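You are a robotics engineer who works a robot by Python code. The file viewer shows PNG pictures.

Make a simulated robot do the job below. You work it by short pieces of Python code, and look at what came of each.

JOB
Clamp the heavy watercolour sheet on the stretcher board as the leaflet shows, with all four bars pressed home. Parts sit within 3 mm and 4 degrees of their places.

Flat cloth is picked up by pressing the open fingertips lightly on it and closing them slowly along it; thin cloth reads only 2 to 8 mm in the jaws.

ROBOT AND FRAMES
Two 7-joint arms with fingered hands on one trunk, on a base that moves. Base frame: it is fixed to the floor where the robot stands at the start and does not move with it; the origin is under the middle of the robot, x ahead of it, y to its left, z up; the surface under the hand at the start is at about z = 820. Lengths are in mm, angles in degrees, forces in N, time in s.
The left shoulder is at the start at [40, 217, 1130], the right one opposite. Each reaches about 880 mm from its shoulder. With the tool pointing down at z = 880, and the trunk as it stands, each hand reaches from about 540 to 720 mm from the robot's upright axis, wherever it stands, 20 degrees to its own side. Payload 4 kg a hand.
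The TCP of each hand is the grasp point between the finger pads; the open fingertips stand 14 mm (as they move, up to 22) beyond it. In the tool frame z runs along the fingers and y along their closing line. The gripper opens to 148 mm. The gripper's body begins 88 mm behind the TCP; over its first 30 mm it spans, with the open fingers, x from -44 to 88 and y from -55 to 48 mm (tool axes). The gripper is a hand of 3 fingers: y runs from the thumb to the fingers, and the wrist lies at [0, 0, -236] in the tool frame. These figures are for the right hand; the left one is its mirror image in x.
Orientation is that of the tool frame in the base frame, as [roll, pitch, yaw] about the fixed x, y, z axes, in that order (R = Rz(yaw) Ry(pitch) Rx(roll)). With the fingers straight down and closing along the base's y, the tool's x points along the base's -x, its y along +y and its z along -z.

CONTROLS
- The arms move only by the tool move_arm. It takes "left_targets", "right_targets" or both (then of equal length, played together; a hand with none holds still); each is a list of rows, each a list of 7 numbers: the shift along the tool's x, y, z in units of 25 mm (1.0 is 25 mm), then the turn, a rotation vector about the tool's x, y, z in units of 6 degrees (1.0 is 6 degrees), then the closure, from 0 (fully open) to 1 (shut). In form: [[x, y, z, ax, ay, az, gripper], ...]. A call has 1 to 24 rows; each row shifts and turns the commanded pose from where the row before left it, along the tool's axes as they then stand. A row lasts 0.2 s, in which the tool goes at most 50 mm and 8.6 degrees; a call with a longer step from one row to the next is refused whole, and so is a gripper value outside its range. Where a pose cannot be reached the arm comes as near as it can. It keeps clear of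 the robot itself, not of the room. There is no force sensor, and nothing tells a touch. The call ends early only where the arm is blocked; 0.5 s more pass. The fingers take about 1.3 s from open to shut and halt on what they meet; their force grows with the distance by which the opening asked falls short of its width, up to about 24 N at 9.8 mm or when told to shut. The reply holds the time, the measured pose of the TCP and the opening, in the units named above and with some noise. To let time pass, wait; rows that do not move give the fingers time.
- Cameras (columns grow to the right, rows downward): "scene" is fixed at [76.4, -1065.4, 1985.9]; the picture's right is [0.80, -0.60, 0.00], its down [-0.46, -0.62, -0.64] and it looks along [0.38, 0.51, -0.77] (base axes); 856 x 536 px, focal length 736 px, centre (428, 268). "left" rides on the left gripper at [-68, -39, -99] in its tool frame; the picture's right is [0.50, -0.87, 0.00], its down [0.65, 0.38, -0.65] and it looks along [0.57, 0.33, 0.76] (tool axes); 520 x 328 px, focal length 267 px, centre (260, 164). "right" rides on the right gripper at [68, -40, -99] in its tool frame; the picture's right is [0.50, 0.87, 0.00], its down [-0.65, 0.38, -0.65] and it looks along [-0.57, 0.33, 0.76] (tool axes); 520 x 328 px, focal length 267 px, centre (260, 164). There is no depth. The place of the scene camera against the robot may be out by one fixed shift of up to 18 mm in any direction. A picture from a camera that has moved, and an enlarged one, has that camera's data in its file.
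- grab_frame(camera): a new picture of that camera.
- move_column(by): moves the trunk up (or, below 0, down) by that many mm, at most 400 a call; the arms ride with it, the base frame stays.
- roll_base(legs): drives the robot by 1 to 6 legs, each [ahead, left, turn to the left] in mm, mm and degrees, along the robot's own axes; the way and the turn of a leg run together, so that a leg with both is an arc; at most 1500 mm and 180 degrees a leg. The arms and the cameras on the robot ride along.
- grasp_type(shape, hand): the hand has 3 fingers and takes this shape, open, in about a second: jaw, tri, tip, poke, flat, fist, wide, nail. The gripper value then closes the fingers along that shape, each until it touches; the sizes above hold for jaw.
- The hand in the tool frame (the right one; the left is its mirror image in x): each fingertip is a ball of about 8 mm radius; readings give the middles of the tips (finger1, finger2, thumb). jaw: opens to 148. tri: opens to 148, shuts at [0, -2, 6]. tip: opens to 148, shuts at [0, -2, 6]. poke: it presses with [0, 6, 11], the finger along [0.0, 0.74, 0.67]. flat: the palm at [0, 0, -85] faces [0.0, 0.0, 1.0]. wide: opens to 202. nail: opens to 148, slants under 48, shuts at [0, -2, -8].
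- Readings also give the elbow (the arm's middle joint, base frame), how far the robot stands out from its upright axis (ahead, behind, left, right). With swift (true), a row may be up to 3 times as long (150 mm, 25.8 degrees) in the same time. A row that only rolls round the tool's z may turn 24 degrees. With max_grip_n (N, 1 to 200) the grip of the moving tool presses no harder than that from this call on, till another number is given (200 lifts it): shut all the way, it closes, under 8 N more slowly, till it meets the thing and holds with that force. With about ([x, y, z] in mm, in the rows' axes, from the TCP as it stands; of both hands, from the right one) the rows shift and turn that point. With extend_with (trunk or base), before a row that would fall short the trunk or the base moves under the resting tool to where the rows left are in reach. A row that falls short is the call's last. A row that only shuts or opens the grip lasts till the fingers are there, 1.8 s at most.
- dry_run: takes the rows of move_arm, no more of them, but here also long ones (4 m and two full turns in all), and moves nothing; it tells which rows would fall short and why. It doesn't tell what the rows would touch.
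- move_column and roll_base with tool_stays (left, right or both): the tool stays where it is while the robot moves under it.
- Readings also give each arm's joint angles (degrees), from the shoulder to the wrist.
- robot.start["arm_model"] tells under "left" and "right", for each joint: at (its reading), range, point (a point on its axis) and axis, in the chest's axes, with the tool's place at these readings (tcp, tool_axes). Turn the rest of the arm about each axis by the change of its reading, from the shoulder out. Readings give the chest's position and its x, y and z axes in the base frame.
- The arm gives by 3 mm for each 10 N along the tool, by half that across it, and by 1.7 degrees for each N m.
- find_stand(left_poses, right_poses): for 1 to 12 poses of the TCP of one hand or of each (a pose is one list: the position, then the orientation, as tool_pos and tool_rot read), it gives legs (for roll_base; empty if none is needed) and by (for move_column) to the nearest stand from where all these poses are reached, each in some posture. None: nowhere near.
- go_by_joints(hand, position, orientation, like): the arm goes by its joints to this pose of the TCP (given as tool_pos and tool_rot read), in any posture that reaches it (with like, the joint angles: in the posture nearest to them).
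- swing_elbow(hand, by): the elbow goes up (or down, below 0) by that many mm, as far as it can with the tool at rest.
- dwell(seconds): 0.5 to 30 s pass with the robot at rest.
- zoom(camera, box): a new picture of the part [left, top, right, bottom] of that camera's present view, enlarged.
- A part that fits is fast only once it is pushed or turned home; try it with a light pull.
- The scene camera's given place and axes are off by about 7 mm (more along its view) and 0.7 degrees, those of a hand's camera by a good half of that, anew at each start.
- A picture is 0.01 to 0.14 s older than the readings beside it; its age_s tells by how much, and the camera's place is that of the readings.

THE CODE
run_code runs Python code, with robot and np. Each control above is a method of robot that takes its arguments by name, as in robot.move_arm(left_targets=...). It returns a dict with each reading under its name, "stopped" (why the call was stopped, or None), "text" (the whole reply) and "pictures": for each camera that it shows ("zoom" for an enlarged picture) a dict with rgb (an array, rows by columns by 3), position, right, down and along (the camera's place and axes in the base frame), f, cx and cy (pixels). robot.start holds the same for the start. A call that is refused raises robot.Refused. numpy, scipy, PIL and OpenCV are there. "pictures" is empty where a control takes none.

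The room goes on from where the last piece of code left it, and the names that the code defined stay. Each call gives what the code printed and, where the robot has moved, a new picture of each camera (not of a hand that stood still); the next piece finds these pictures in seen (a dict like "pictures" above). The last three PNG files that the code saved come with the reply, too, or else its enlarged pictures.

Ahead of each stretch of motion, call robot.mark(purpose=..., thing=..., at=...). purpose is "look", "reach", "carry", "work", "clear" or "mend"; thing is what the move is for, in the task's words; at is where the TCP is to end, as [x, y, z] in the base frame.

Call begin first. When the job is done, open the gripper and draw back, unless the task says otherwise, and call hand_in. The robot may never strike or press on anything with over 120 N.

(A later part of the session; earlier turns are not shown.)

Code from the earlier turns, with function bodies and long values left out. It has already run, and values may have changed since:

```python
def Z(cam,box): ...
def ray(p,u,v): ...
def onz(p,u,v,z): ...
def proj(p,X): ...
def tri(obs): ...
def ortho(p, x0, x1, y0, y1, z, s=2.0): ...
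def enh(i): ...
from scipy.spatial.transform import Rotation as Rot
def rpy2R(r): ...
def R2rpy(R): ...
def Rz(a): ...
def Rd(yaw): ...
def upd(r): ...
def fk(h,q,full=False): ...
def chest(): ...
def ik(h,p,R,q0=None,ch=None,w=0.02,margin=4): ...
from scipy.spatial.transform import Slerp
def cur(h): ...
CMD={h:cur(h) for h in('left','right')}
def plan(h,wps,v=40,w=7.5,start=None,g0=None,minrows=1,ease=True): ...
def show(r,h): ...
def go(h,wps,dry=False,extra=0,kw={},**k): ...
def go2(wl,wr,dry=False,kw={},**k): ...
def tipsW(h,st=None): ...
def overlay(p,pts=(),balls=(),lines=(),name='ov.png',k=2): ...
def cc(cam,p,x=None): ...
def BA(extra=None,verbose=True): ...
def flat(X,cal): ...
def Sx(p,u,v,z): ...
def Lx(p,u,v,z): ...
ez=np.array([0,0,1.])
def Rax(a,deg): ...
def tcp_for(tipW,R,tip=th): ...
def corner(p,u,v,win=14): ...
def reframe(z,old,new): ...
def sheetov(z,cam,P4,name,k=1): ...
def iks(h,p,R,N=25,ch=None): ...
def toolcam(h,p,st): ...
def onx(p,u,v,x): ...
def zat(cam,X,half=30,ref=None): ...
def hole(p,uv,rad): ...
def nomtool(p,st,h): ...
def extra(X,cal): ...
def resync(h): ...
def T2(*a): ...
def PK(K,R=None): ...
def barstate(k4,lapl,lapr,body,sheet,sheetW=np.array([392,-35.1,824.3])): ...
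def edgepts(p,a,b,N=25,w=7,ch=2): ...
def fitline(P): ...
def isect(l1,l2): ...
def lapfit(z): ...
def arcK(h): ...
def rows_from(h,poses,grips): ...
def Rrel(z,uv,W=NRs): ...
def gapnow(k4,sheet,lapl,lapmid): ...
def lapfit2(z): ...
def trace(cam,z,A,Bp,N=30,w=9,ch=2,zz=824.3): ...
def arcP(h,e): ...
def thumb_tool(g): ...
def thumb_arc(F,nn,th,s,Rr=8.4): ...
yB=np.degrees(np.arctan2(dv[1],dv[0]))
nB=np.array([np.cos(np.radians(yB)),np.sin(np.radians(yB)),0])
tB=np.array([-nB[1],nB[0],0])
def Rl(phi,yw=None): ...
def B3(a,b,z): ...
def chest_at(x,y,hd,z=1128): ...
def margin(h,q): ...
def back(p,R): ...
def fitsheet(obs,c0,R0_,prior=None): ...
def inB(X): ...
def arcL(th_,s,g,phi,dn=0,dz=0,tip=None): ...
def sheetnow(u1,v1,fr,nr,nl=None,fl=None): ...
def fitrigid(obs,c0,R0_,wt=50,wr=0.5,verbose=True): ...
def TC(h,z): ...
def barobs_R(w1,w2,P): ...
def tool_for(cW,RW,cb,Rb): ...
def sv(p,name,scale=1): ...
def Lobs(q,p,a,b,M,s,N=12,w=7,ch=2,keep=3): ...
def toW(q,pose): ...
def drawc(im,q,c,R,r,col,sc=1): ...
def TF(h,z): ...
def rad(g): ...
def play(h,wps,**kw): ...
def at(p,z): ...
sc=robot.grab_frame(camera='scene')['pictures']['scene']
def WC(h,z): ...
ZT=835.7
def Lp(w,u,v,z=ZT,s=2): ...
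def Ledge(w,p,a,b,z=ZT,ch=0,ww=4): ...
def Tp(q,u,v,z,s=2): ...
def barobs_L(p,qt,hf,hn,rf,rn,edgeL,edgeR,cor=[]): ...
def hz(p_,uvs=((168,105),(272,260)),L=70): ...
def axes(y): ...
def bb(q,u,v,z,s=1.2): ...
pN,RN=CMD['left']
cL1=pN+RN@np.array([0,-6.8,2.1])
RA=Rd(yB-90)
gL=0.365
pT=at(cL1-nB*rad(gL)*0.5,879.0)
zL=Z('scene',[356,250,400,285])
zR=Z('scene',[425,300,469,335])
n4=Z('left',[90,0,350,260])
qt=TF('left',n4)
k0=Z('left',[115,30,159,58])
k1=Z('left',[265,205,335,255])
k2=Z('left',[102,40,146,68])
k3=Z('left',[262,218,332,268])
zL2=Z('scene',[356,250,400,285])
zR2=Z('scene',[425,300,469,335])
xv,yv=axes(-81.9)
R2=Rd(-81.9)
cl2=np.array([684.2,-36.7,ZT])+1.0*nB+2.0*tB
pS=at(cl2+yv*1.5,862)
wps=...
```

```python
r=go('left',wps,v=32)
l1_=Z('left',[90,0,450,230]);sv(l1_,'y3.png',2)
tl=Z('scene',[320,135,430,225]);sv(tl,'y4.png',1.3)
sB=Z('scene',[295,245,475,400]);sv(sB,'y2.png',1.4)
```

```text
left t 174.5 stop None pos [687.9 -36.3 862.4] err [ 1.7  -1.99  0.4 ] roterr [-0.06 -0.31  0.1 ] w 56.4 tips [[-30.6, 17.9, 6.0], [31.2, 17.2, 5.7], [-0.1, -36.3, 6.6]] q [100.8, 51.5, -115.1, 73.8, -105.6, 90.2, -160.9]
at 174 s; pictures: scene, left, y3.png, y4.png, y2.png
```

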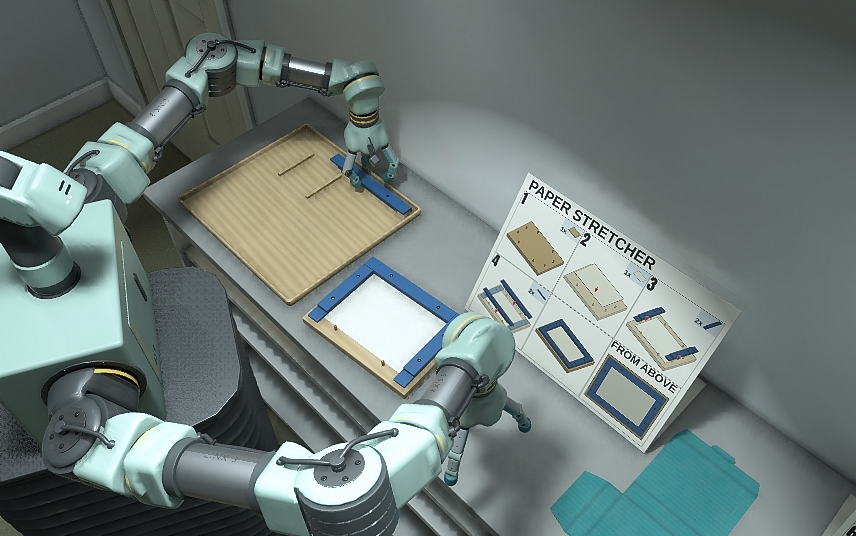

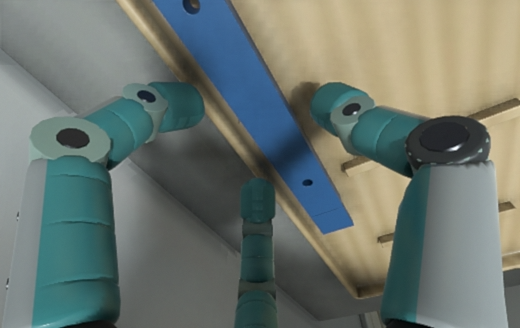

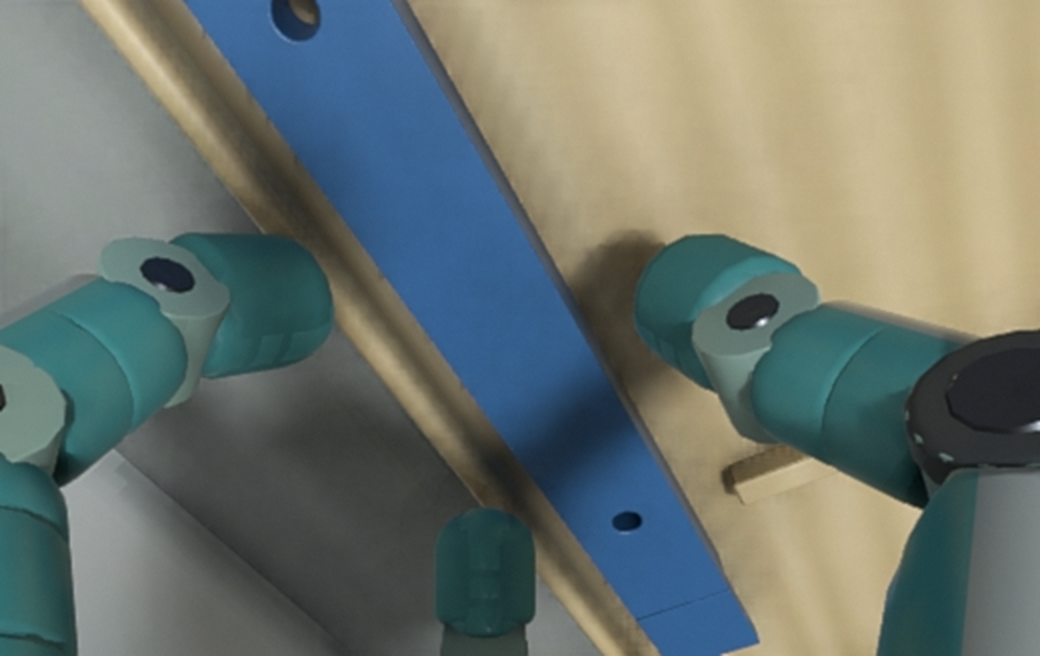

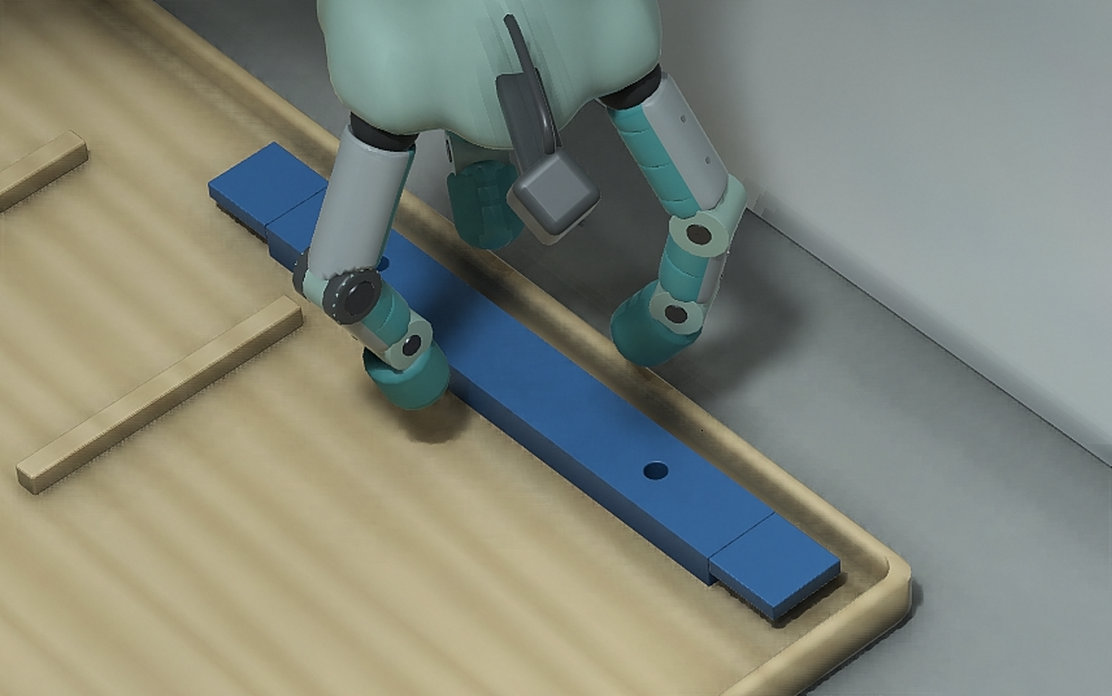

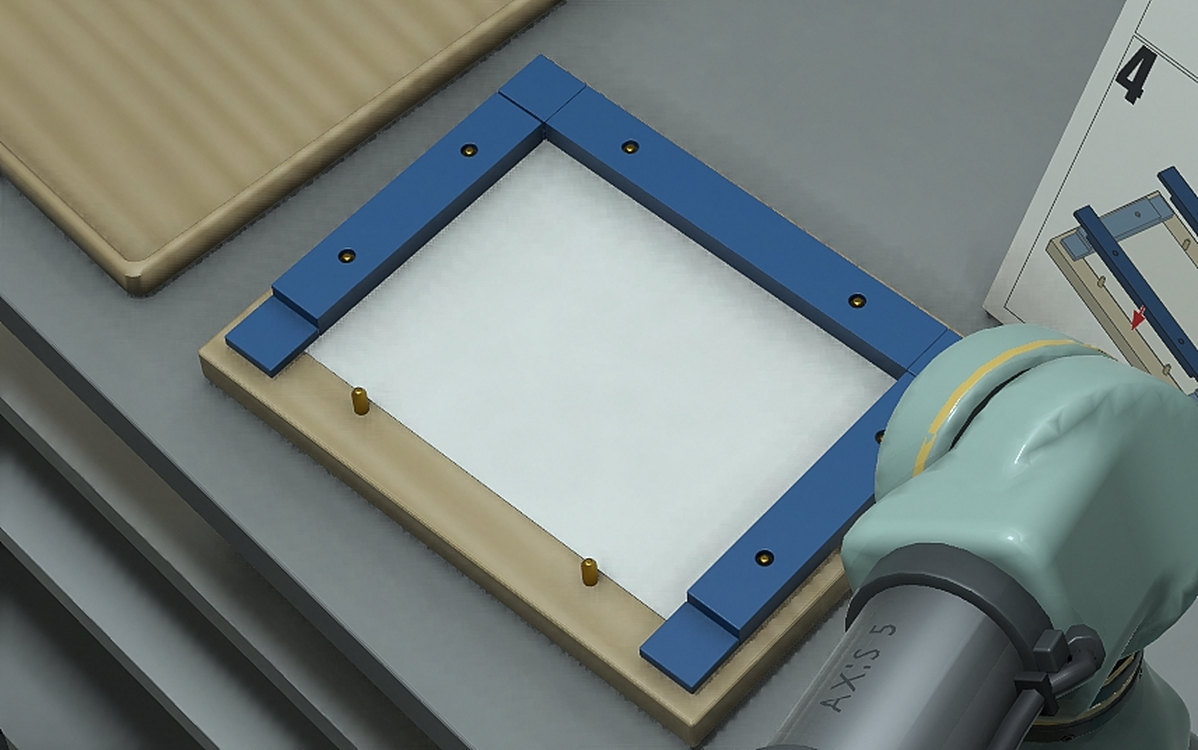

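```python
qt=TF('left',l1_)
hs_=[np.array([296,14])/2,hole(l1_,(313.5,260.5),6.5)[0]]
X=[onz(qt,*uv,27) for uv in hs_];d=np.linalg.norm(X[0]-X[1]);zt=qt['position'][2]+(27-qt['position'][2])*120/d;print('z by holes',zt)
zt=27.5
print('holes',[onz(qt,*uv,zt) for uv in hs_])
print('far edge',Tp(qt,184,0,zt),Tp(qt,638,620,zt));print('near edge',Tp(qt,391,0,zt),Tp(qt,730,590,zt))
print('rim outer',Tp(qt,83,0,zt+1),Tp(qt,440,455,zt+1),'rim inner foot',Tp(qt,200,90,zt+12),Tp(qt,420,370,zt+12))
print('slat end top',Tp(qt,735,485,zt+5),Tp(qt,747,503,zt+5))
print('scene: far edge',Sx(tl,775/1.3,512/1.3,ZT),'rim corner inner',Sx(tl,885/1.3,558/1.3,835),'foot',Sx(tl,887/1.3,577/1.3,823.6),'outer',Sx(tl,897/1.3,555/1.3,835), 'slat',Sx(tl,286/1.3,295/1.3,830.6),Sx(tl,302/1.3,307/1.3,830.6),'near',Sx(tl,267/1.3,226/1.3,ZT))
for P in [Sx(tl,775/1.3,512/1.3,ZT),Sx(tl,885/1.3,558/1.3,835),Sx(tl,887/1.3,577/1.3,823.6),Sx(tl,897/1.3,555/1.3,835),Sx(tl,302/1.3,307/1.3,830.6),Sx(tl,267/1.3,226/1.3,ZT)]: print(((P-pS)@yv).round(1),((P-pS)@xv).round(1))
```

```text
z by holes 28.711177996603055
holes [array([-59.59,  -4.4 ,  27.5 ]), array([59.25, -4.1 , 27.5 ])]
far edge [-68.93   8.21  27.5 ] [94.84  8.38 27.5 ]
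near edge [-54.18 -17.17  27.5 ] [ 94.97 -16.64  27.5 ]
rim outer [-76.22  21.12  28.5 ] [21.2 23.2 28.5] rim inner foot [-58.46  20.18  39.5 ] [ 6.43 19.55 39.5 ]
slat end top [ 65.58 -28.86  32.5 ] [ 72.58 -29.46  32.5 ]
scene: far edge [ 710.37 -129.58  835.7 ] rim corner inner [ 725.01 -161.9   835.  ] foot [ 727.52 -159.21  823.6 ] outer [ 728.39 -162.95  835.  ] slat [649.83  31.75 830.6 ] [650.86  24.69 830.6 ] near [658.52  55.07 835.7 ]
10.5 97.7
20.4 131.8
23.3 129.5
23.6 133.3
-26.7 -63.4
-14.8 -92.4
at 174 s; pictures: none, as the robot has not moved
```

```python
c0=at(pS-yv*4.2,ZT)           # bar centre in the commanded frame
pD=c0-yv*1.0
xv2,yv2=axes(-84.9);R3=Rd(-84.9)
c1=c0-yv*15;pE=c1-yv2*1.0
robot.mark(purpose='work',thing='draw second long bar off the tray rim',at=[float(x) for x in at(pE,849)])
def mixR(a,b,s): return Slerp([0,1],Rot.from_matrix(np.array([a,b])))(s).as_matrix()
rows=[(at(pD*0.7+pS*0.3,857),R2,None),(at(pD,852.5),R2,None),(at(pD,850),R2,None),(at(pD-yv*0.5,849),R2,None)]
for s in (0.15,0.38,0.62,0.85,1.0): rows.append((at(pD*(1-s)+pE*s,848.9),mixR(R2,R3,s),None))
r=play('left',rows)
l1_=Z('left',[90,0,450,230]);sv(l1_,'y3.png',2)
tl=Z('scene',[320,135,430,225]);sv(tl,'y4.png',1.3)
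```

```text
left t 176.7 stop None pos [666.6 -39.7 850.5] err [ 0.4  -2.59  1.6 ] roterr [-0.14 -0.62  0.2 ] w 56.5 tips [[-31.0, 19.1, 5.2], [32.3, 17.1, 6.0], [-0.1, -36.3, 6.6]] q [100.3, 54.0, -115.1, 80.2, -107.1, 88.1, -158.7]
at 177 s; pictures: scene, left, y3.png, y4.png
```

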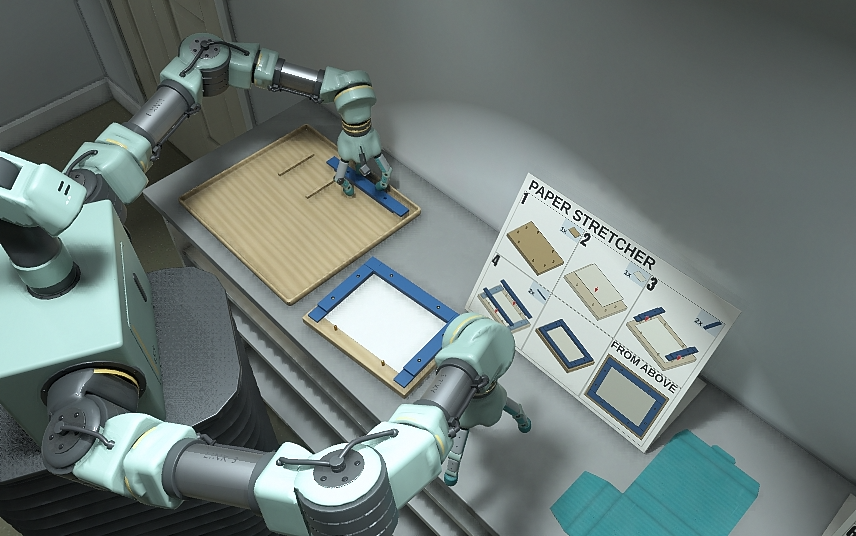

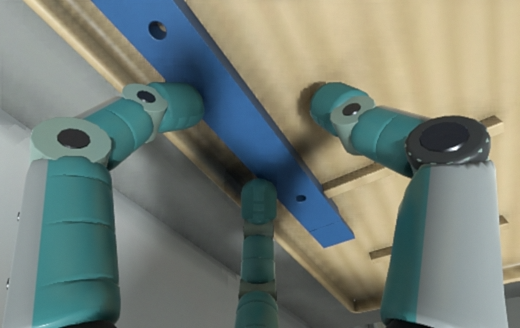

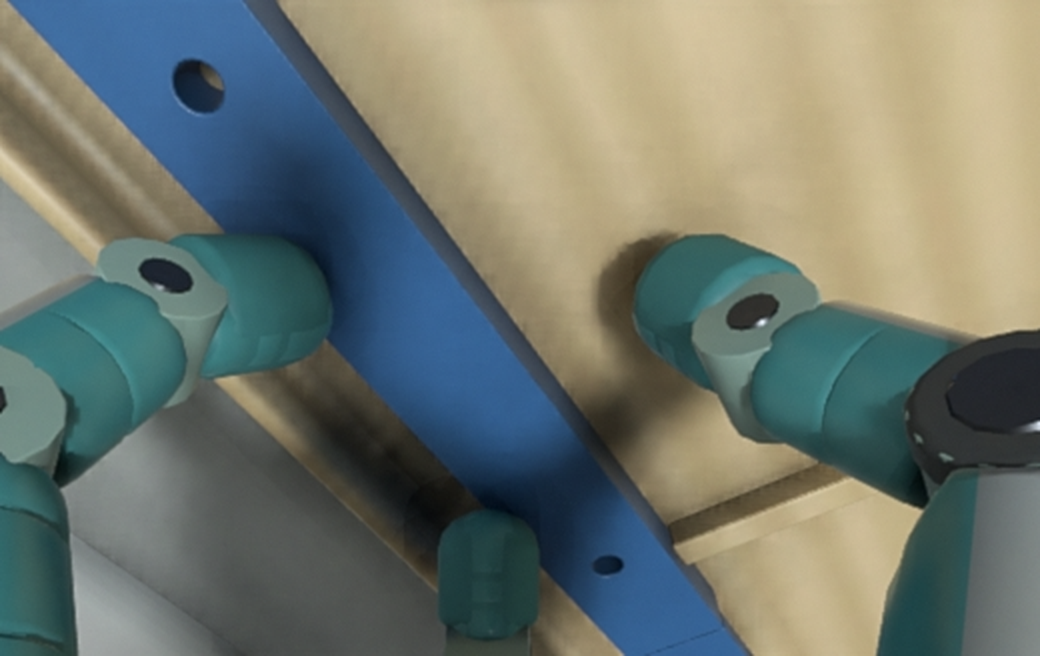

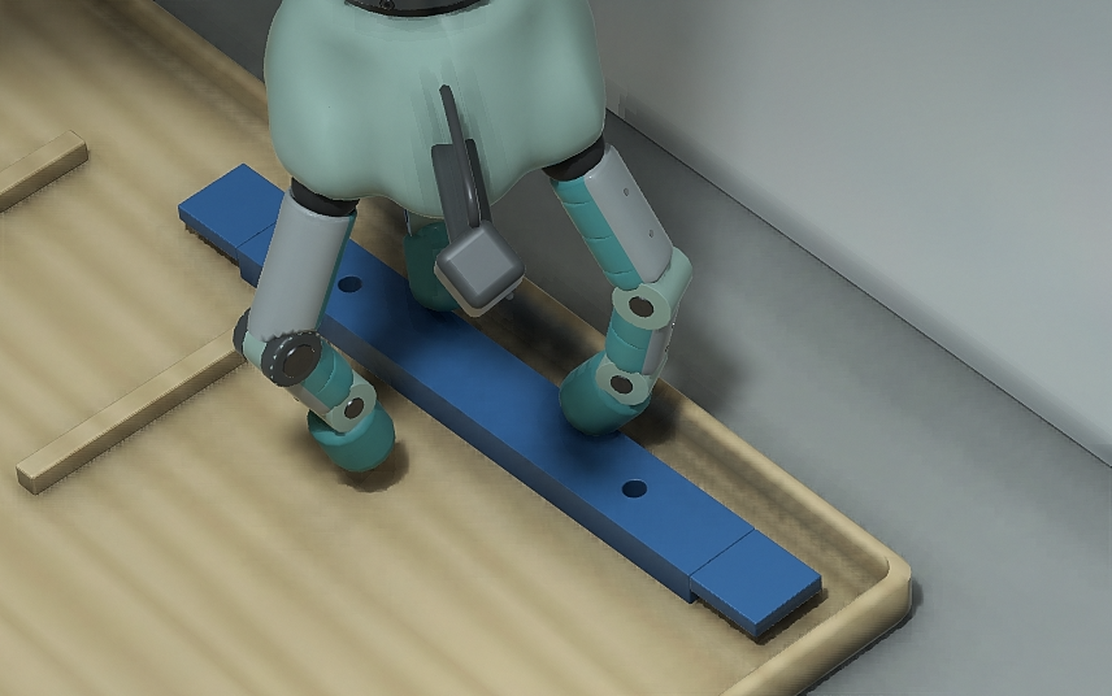

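```python
qt=TF('left',l1_)
hs_=[hole(l1_,(99.5,43),13)[0],hole(l1_,(304,282.5),6.5)[0]]
X=[onz(qt,*uv,16) for uv in hs_];d=np.linalg.norm(X[0]-X[1]);zt=qt['position'][2]+(16-qt['position'][2])*120/d;print('z by holes',zt)
print('holes',[onz(qt,*uv,zt) for uv in hs_])
print('far edge',Tp(qt,8,0,zt),Tp(qt,624,654,zt));print('near edge',Tp(qt,243,0,zt),Tp(qt,722,630,zt))
print('rim outer',Tp(qt,0,180,zt+1),Tp(qt,435,590,zt+1),'rim inner top',Tp(qt,0,135,zt),Tp(qt,400,530,zt),'foot',Tp(qt,0,45,zt+12),Tp(qt,160,210,zt+12),Tp(qt,360,420,zt+12))
print('slat end top',Tp(qt,673,545,zt+5),Tp(qt,687,563,zt+5))
hR=Sx(tl,634/1.3,488/1.3,ZT);hL=Sx(tl,349/1.3,284/1.3,ZT)
for P in (hR,hL): print(P,((P-np.array([684.2,-36.7,ZT]))@yv).round(1),((P-np.array([684.2,-36.7,ZT]))@xv).round(1))
```

```text
z by holes 19.099410595428964
holes [array([-59.97,  10.8 ,  19.1 ]), array([59.87,  4.57, 19.1 ])]
far edge [-80.41  25.06  19.1 ] [95.45 13.78 19.1 ]
near edge [-64.76  -1.87  19.1 ] [ 98.16 -11.54  19.1 ]
rim outer [-65.48  47.57  20.1 ] [50.52 42.94 20.1 ] rim inner top [-69.79  41.01  19.1 ] [28.54 37.72 19.1 ] foot [-78.74  38.05  31.1 ] [-48.17  36.36  31.1 ] [ 6.25 33.99 31.1 ]
slat end top [ 68.32 -11.11  24.1 ] [ 75.88 -11.7   24.1 ]
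[683.94 -98.22 835.7 ] -8.9 60.9
[664.5   19.89 835.7 ] -11.5 -58.8
at 177 s; pictures: none, as the robot has not moved
```

```python
print(hs_)
u0=Z('left',[136,16,180,44]);u1=Z('left',[279,184,323,212]);u2=Z('left',[300,170,380,255])
sv(np.hstack([u0['rgb'],u1['rgb']]),'y2.png');sv(u2,'y3.png',2)
```

```text
[array([99.4 , 42.99]), array([299.11, 281.29])]
at 177 s; pictures: y2.png, y3.png
```

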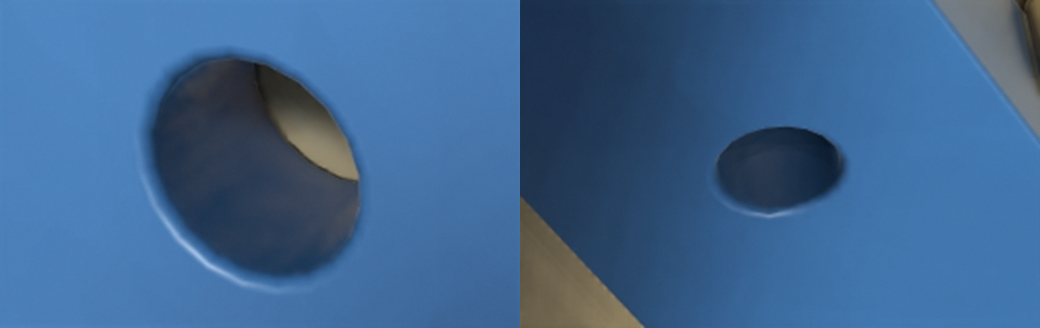

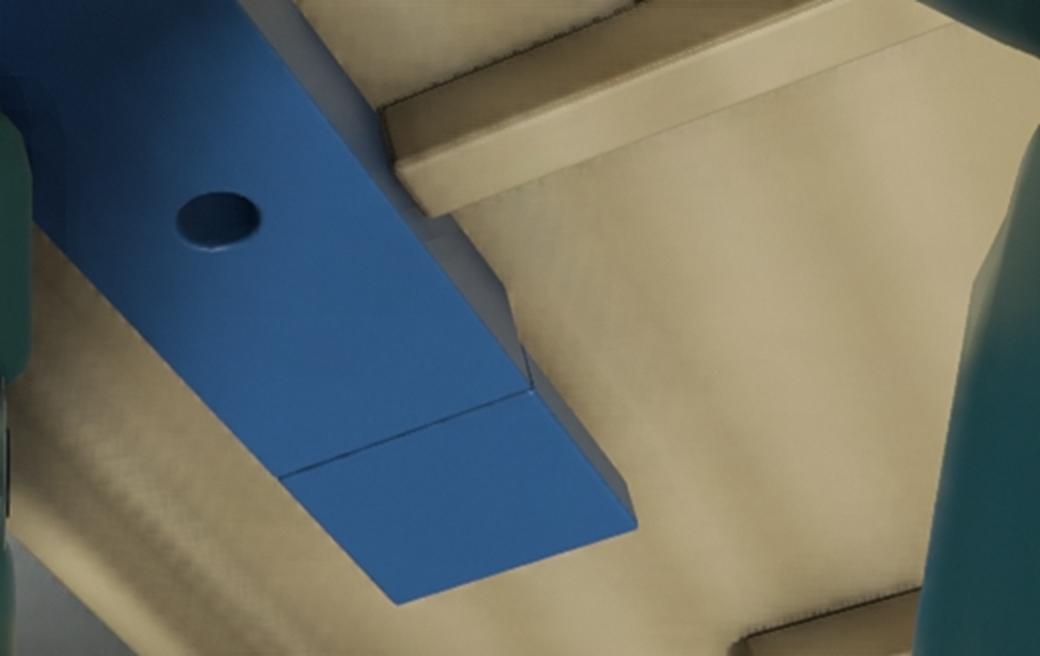

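```python
def hz2(pa,uva,pb,uvb,L=120):
    qa,qb=TF('left',pa),TF('left',pb)
    X=[onz(qa,*uva,10),onz(qb,*uvb,10)];d=np.linalg.norm(X[0]-X[1]);z=qa['position'][2]+(10-qa['position'][2])*L/d
    X=[onz(qa,*uva,z),onz(qb,*uvb,z)];print('z',round(z,2),X,'yaw',np.degrees(np.arctan2(X[1][1]-X[0][1],X[1][0]-X[0][0])).round(2));return z,X
zt,X=hz2(u0,(255,167),u1,(259,170))
print('far edge',Tp(qt,8,0,zt),Tp(qt,624,654,zt));print('near edge',Tp(qt,243,0,zt),Tp(qt,722,630,zt))
print('rim outer',Tp(qt,0,180,zt+1),Tp(qt,435,590,zt+1),'rim inner top',Tp(qt,0,135,zt),Tp(qt,400,530,zt),'foot',Tp(qt,0,45,zt+12),Tp(qt,160,210,zt+12),Tp(qt,360,420,zt+12))
print('slat end top',Tp(qt,673,545,zt+5),Tp(qt,687,563,zt+5))
sv(Z('scene',[392,190,426,222]),'y2.png',1.2)
```

```text
z 16.93 [array([-60.01,   9.81,  16.93]), array([59.76,  2.31, 16.93])] yaw -3.58
far edge [-80.13  23.83  16.93] [92.45 12.76 16.93]
near edge [-64.77  -2.6   16.93] [ 95.11 -12.09  16.93]
rim outer [-65.48  45.93  17.93] [48.37 41.38 17.93] rim inner top [-69.7   39.48  16.93] [26.78 36.25 16.93] foot [-78.51  36.71  28.93] [-48.46  35.05  28.93] [ 5.04 32.72 28.93]
slat end top [ 65.93 -11.65  21.93] [ 73.35 -12.22  21.93]
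at 177 s; pictures: y2.png
```

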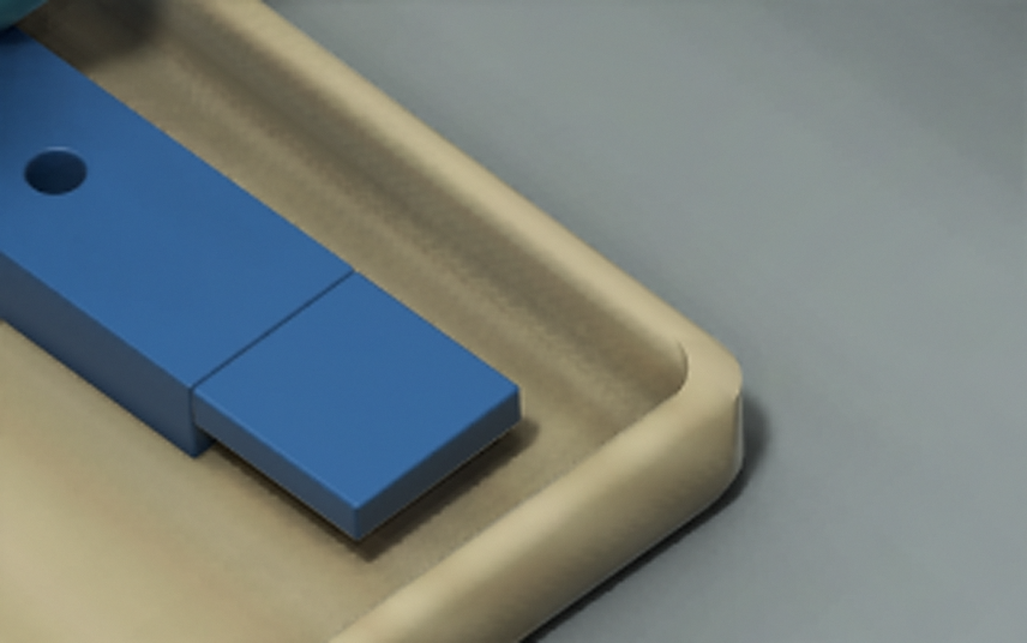

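```python
pN,RN=CMD['left']
cB_=pN+RN@np.array([-0.1,6.06,16.9]);yb=-84.9+3.58;xb,ybv=axes(yb);Rb_=Rd(yb)
pH0=at(cB_+ybv*2.4,846.4)
piv=at(cB_-xb*60-ybv*12.6,846.4)
robot.mark(purpose='work',thing='swing second long bar off the tray rim',at=[float(x) for x in piv+Rz(-8)@(pH0-piv)])
rows=[(at(pN,851.5),RN,None),(at(pN*0.35+pH0*0.65,852),mixR(RN,Rb_,0.65),None),(at(pH0,850),Rb_,None),(at(pH0,847),Rb_,None)]
for a in (1.0,3.0,5.2,7.0,8.0): rows.append((piv+Rz(-a)@(pH0-piv),Rd(yb-a),None))
r=play('left',rows)
l1_=Z('left',[90,0,450,230]);sv(l1_,'y3.png',2)
tl=Z('scene',[320,135,430,225]);sv(tl,'y4.png',1.3)
```

```text
left t 178.9 stop None pos [668.1 -41.3 847.7] err [ 1.66 -2.23  1.3 ] roterr [ 0.   -0.3   0.32] w 57.1 tips [[-31.9, 18.9, 6.0], [32.1, 18.2, 6.0], [-0.1, -36.3, 6.6]] q [99.8, 53.5, -115.3, 79.9, -106.9, 87.7, -162.7]
at 179 s; pictures: scene, left, y3.png, y4.png
```

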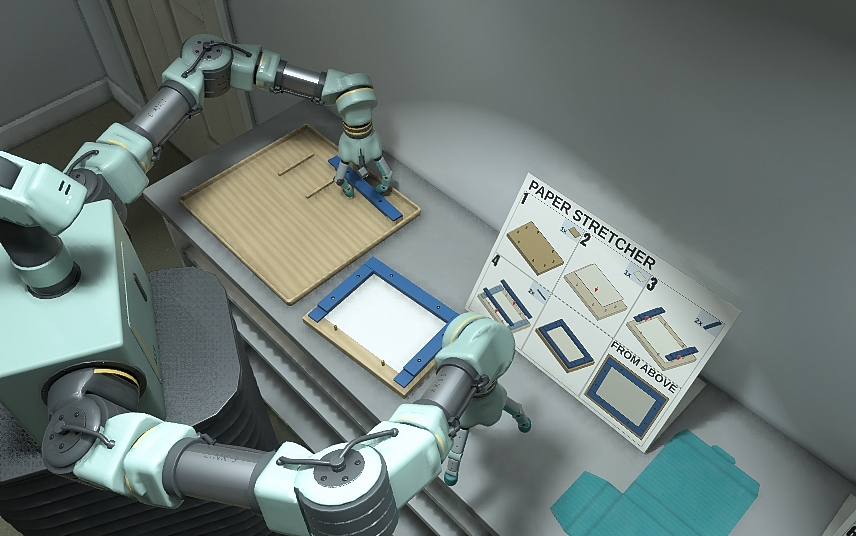

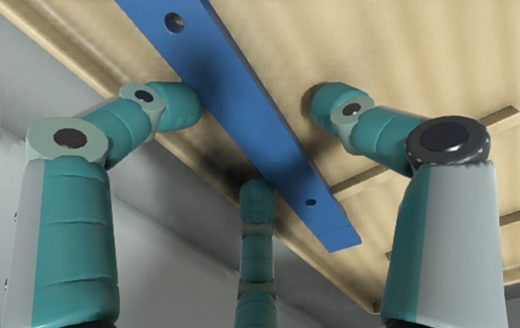

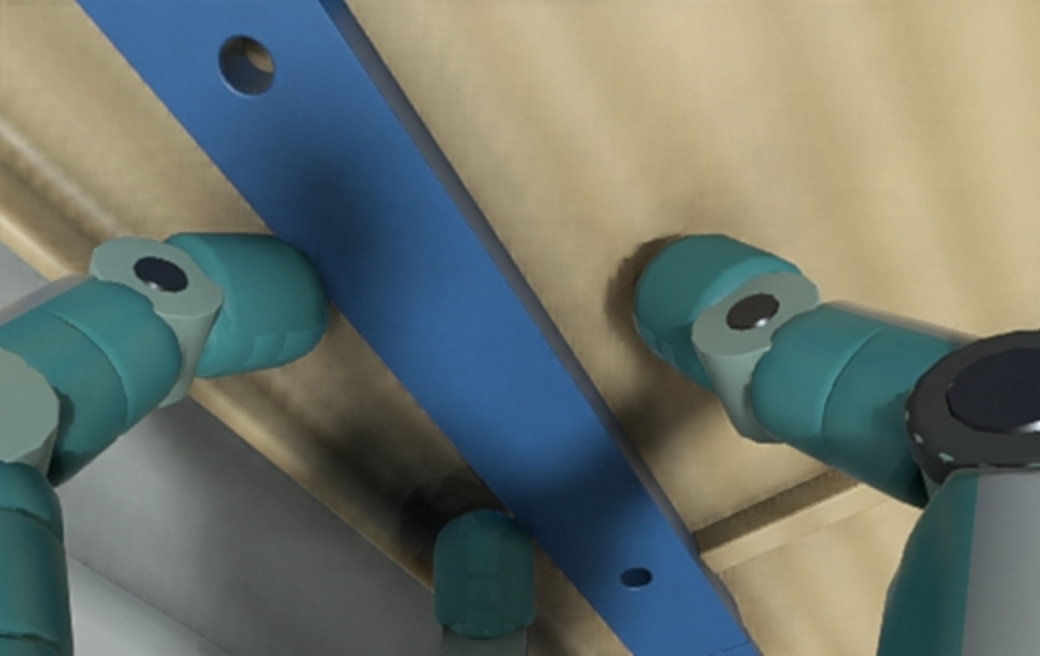

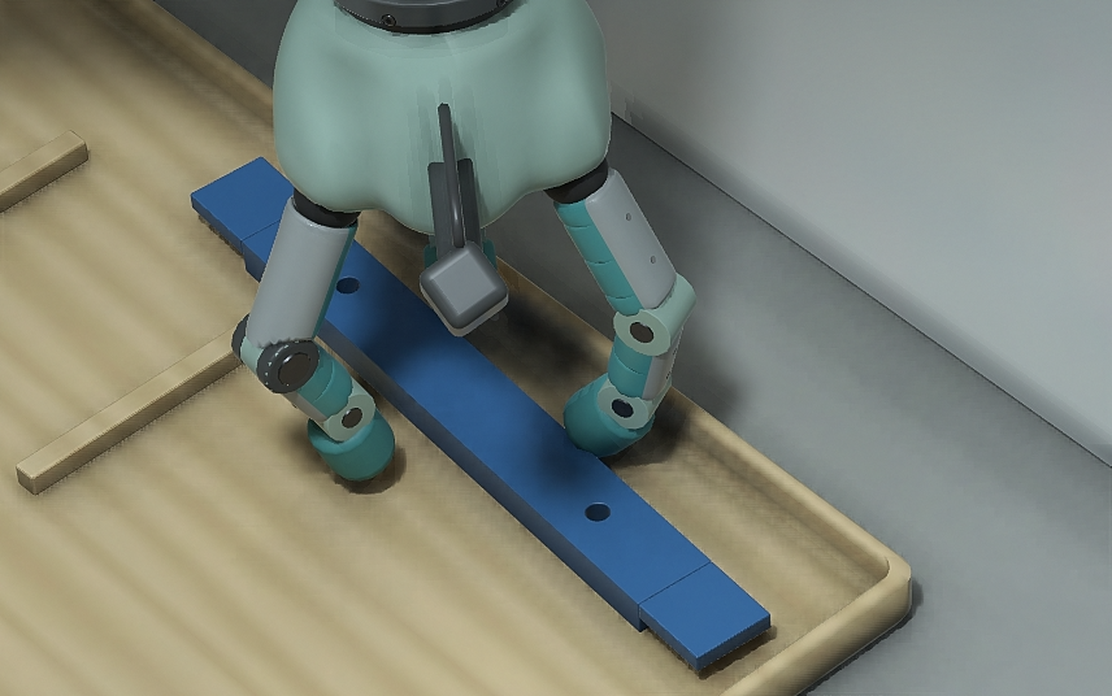

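```python
qt=TF('left',l1_)
zt,X=hz2(l1_,(247/2,65.5/2),l1_,(636/2,577/2))
print('far edge',Tp(qt,76,0,zt),Tp(qt,637,654,zt));print('near edge',Tp(qt,321,0,zt),Tp(qt,750,643,zt))
print('rim outer',Tp(qt,0,243,zt+1),Tp(qt,430,598,zt+1),'rim inner top',Tp(qt,0,197,zt),Tp(qt,300,455,zt),'foot',Tp(qt,0,115,zt+12),Tp(qt,120,235,zt+12))
```

```text
z 12.36 [array([-58.93,   0.52,  12.36]), array([61.01, -3.24, 12.36])] yaw -1.8
far edge [-75.27  13.88  12.36] [87.68  7.85 12.36]
near edge [-59.92 -12.54  12.36] [ 96.9  -17.37  12.36]
rim outer [-59.18  50.95  13.36] [45.66 40.64 13.36] rim inner top [-63.86  43.89  12.36] [-3.15 37.9  12.36] foot [-71.88  42.18  24.36] [-49.35  41.36  24.36]
at 179 s; pictures: none, as the robot has not moved
```

```python
pN,RN=CMD['left']
cB_=pN+RN@np.array([1.0,-1.4,12.4]);yb2=yb-8+1.9;xb,ybv=axes(yb2);Rg=Rd(yb2)
pA=cB_+ybv*7.2;pg=at(cB_+ybv*6.8,838.9)
robot.mark(purpose='reach',thing='second long bar',at=[float(x) for x in pg])
r=play('left',[(at(pN*.45+pA*.55,847),mixR(RN,Rg,.5),0.64),(at(pA,846),Rg,0.665),(at(pA,842.5),Rg,0.67),(at(pA,840),Rg,0.675),(pg,Rg,0.70),(pg,Rg,0.73)])
lb=Z('left',[130,0,450,230]);sv(lb,'y3.png',2)
u0=Z('left',[160,0,210,32]);u1=Z('left',[296,194,340,222]);sv(np.hstack([u0['rgb'],u1['rgb']]),'y2.png')
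```

```text
left t 181.3 stop None pos [672.4 -38.8 839.4] err [ 0.58 -1.02  0.5 ] roterr [ 0.01 -0.2   0.02] w 38.7 tips [[-21.1, 12.3, 4.9], [20.7, 11.8, 4.7], [-0.7, -26.9, 5.9]] q [98.7, 52.9, -115.0, 77.9, -106.5, 87.1, -162.2]
at 181 s; pictures: scene, left, y3.png, y2.png
```

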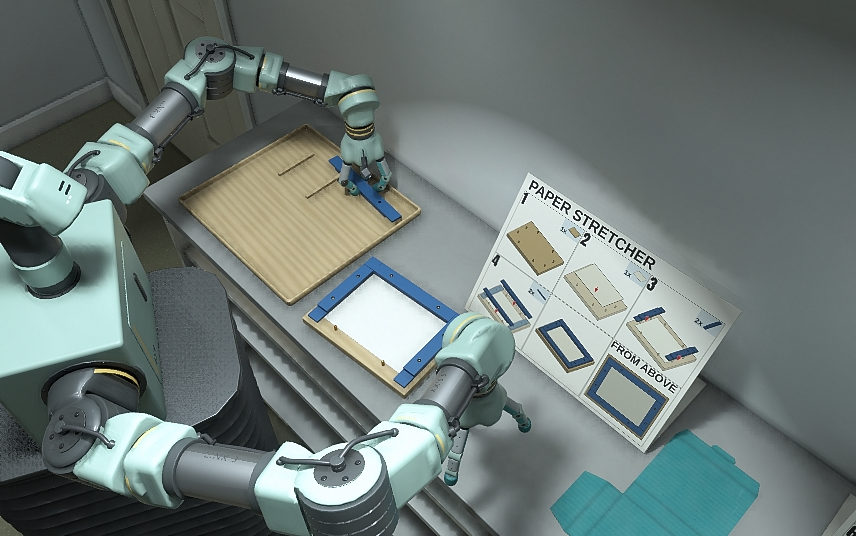

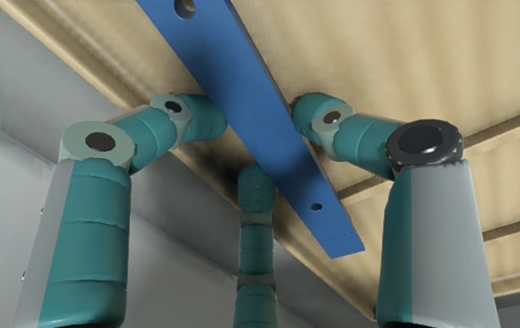

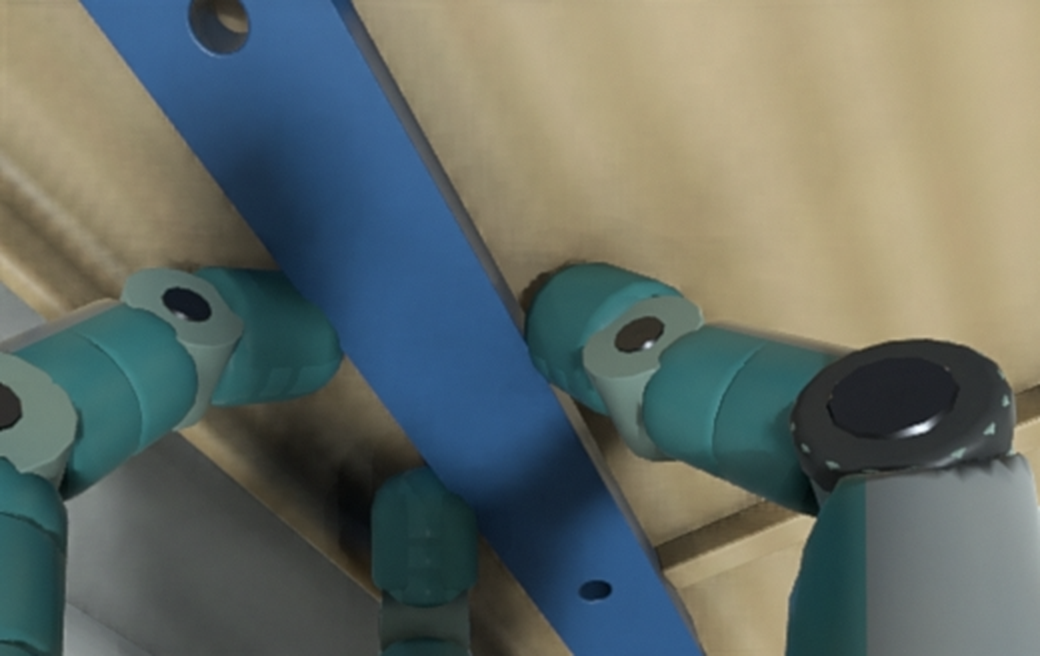

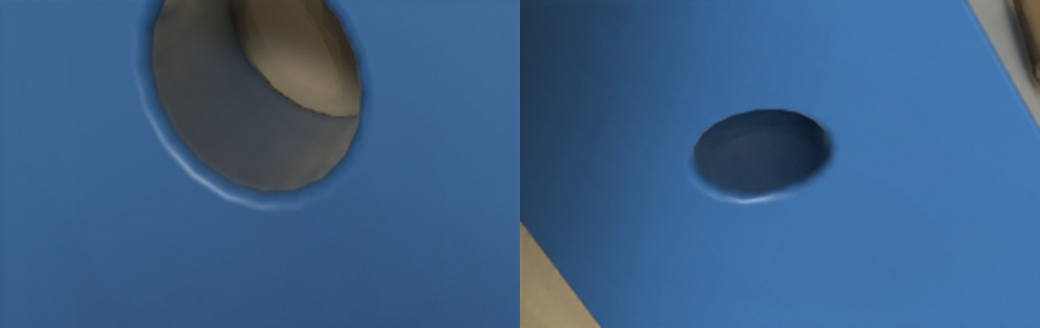

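```python
zt,X=hz2(u0,(256,78),u1,(242,153))
r=play('left',[(pg,Rg,0.76)])
lb=Z('left',[130,0,450,230]);sv(lb,'y3.png',2)
u0=Z('left',[160,0,210,32]);u1=Z('left',[296,194,340,222]);sv(np.hstack([u0['rgb'],u1['rgb']]),'y2.png')
```

```text
z 5.52 [array([-61.16,  -8.34,   5.52]), array([58.83, -6.87,  5.52])] yaw 0.7
left t 182.3 stop None pos [672.3 -38.7 839. ] err [ 0.48 -0.92  0.1 ] roterr [ 0.01 -0.2   0.02] w 37.4 tips [[-18.2, 10.8, 3.6], [18.2, 12.2, 3.9], [0.3, -26.4, 4.1]] q [98.6, 52.9, -115.0, 78.0, -106.5, 87.0, -162.2]
at 182 s; pictures: scene, y3.png, y2.png
```

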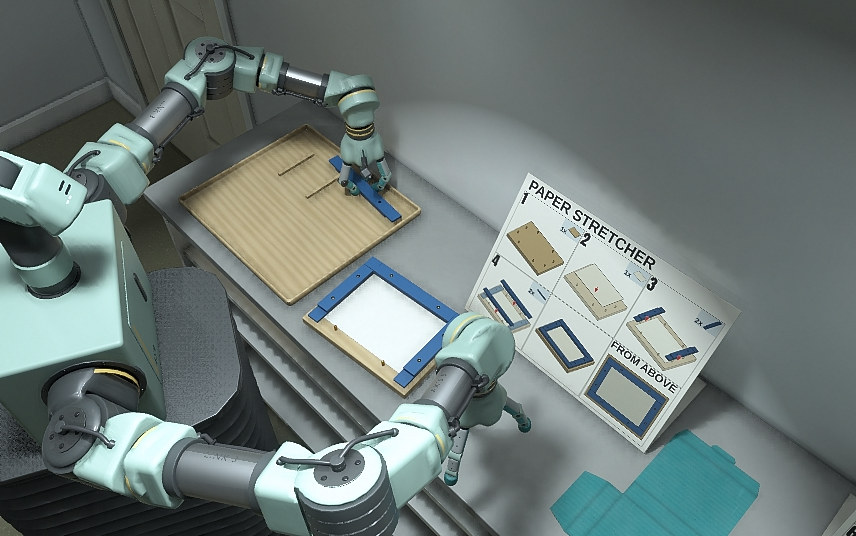

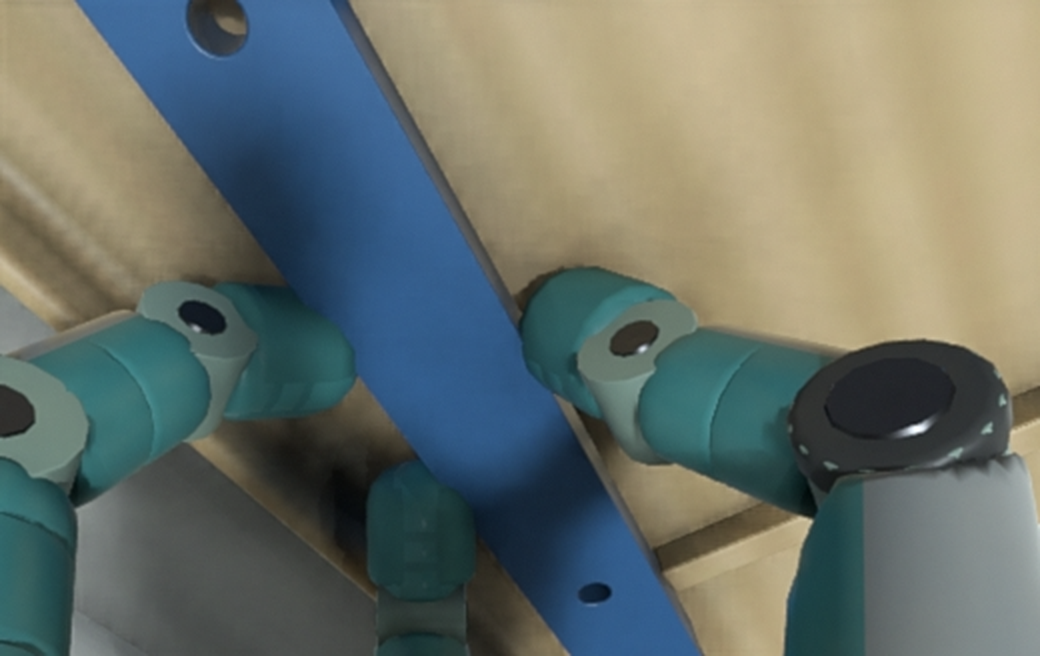

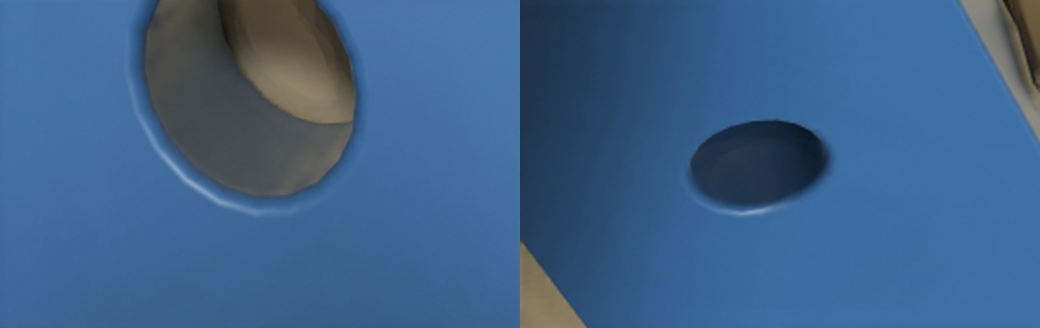

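```python
hz2(u0,(250,84),u1,(240,164))
robot.mark(purpose='carry',thing='second long bar',at=[float(x) for x in B3(-71,0,878)])
r=play('left',[(pg+ez*2+ybv*1.0,Rg,None),(pg+ez*8+ybv*2,Rg,None),(pg+ez*18+ybv*1.5,Rg,None),(pg+ez*29-ybv*1,Rg,None)])
lb=Z('left',[130,0,450,230]);sv(lb,'y3.png',2)
u0=Z('left',[160,0,210,32]);u1=Z('left',[296,194,340,222]);sv(np.hstack([u0['rgb'],u1['rgb']]),'y2.png')
boxN=[298,295,418,400];sN0=Z('scene',boxN);sv(sN0,'y1.png',1.3)
```

```text
z 4.9 [array([-61.15,  -8.25,   4.9 ]), array([58.84, -6.66,  4.9 ])] yaw 0.76
left t 183.8 stop None pos [670.8 -40.4 867.4] err [-0.02 -2.57 -0.5 ] roterr [ 0.01 -0.2   0.02] w 37.9 tips [[-18.8, 11.7, 3.0], [19.1, 10.6, 5.1], [0.0, -27.0, 4.7]] q [102.3, 53.3, -115.4, 78.9, -106.7, 90.7, -163.5]
at 184 s; pictures: scene, left, y3.png, y2.png, y1.png
```

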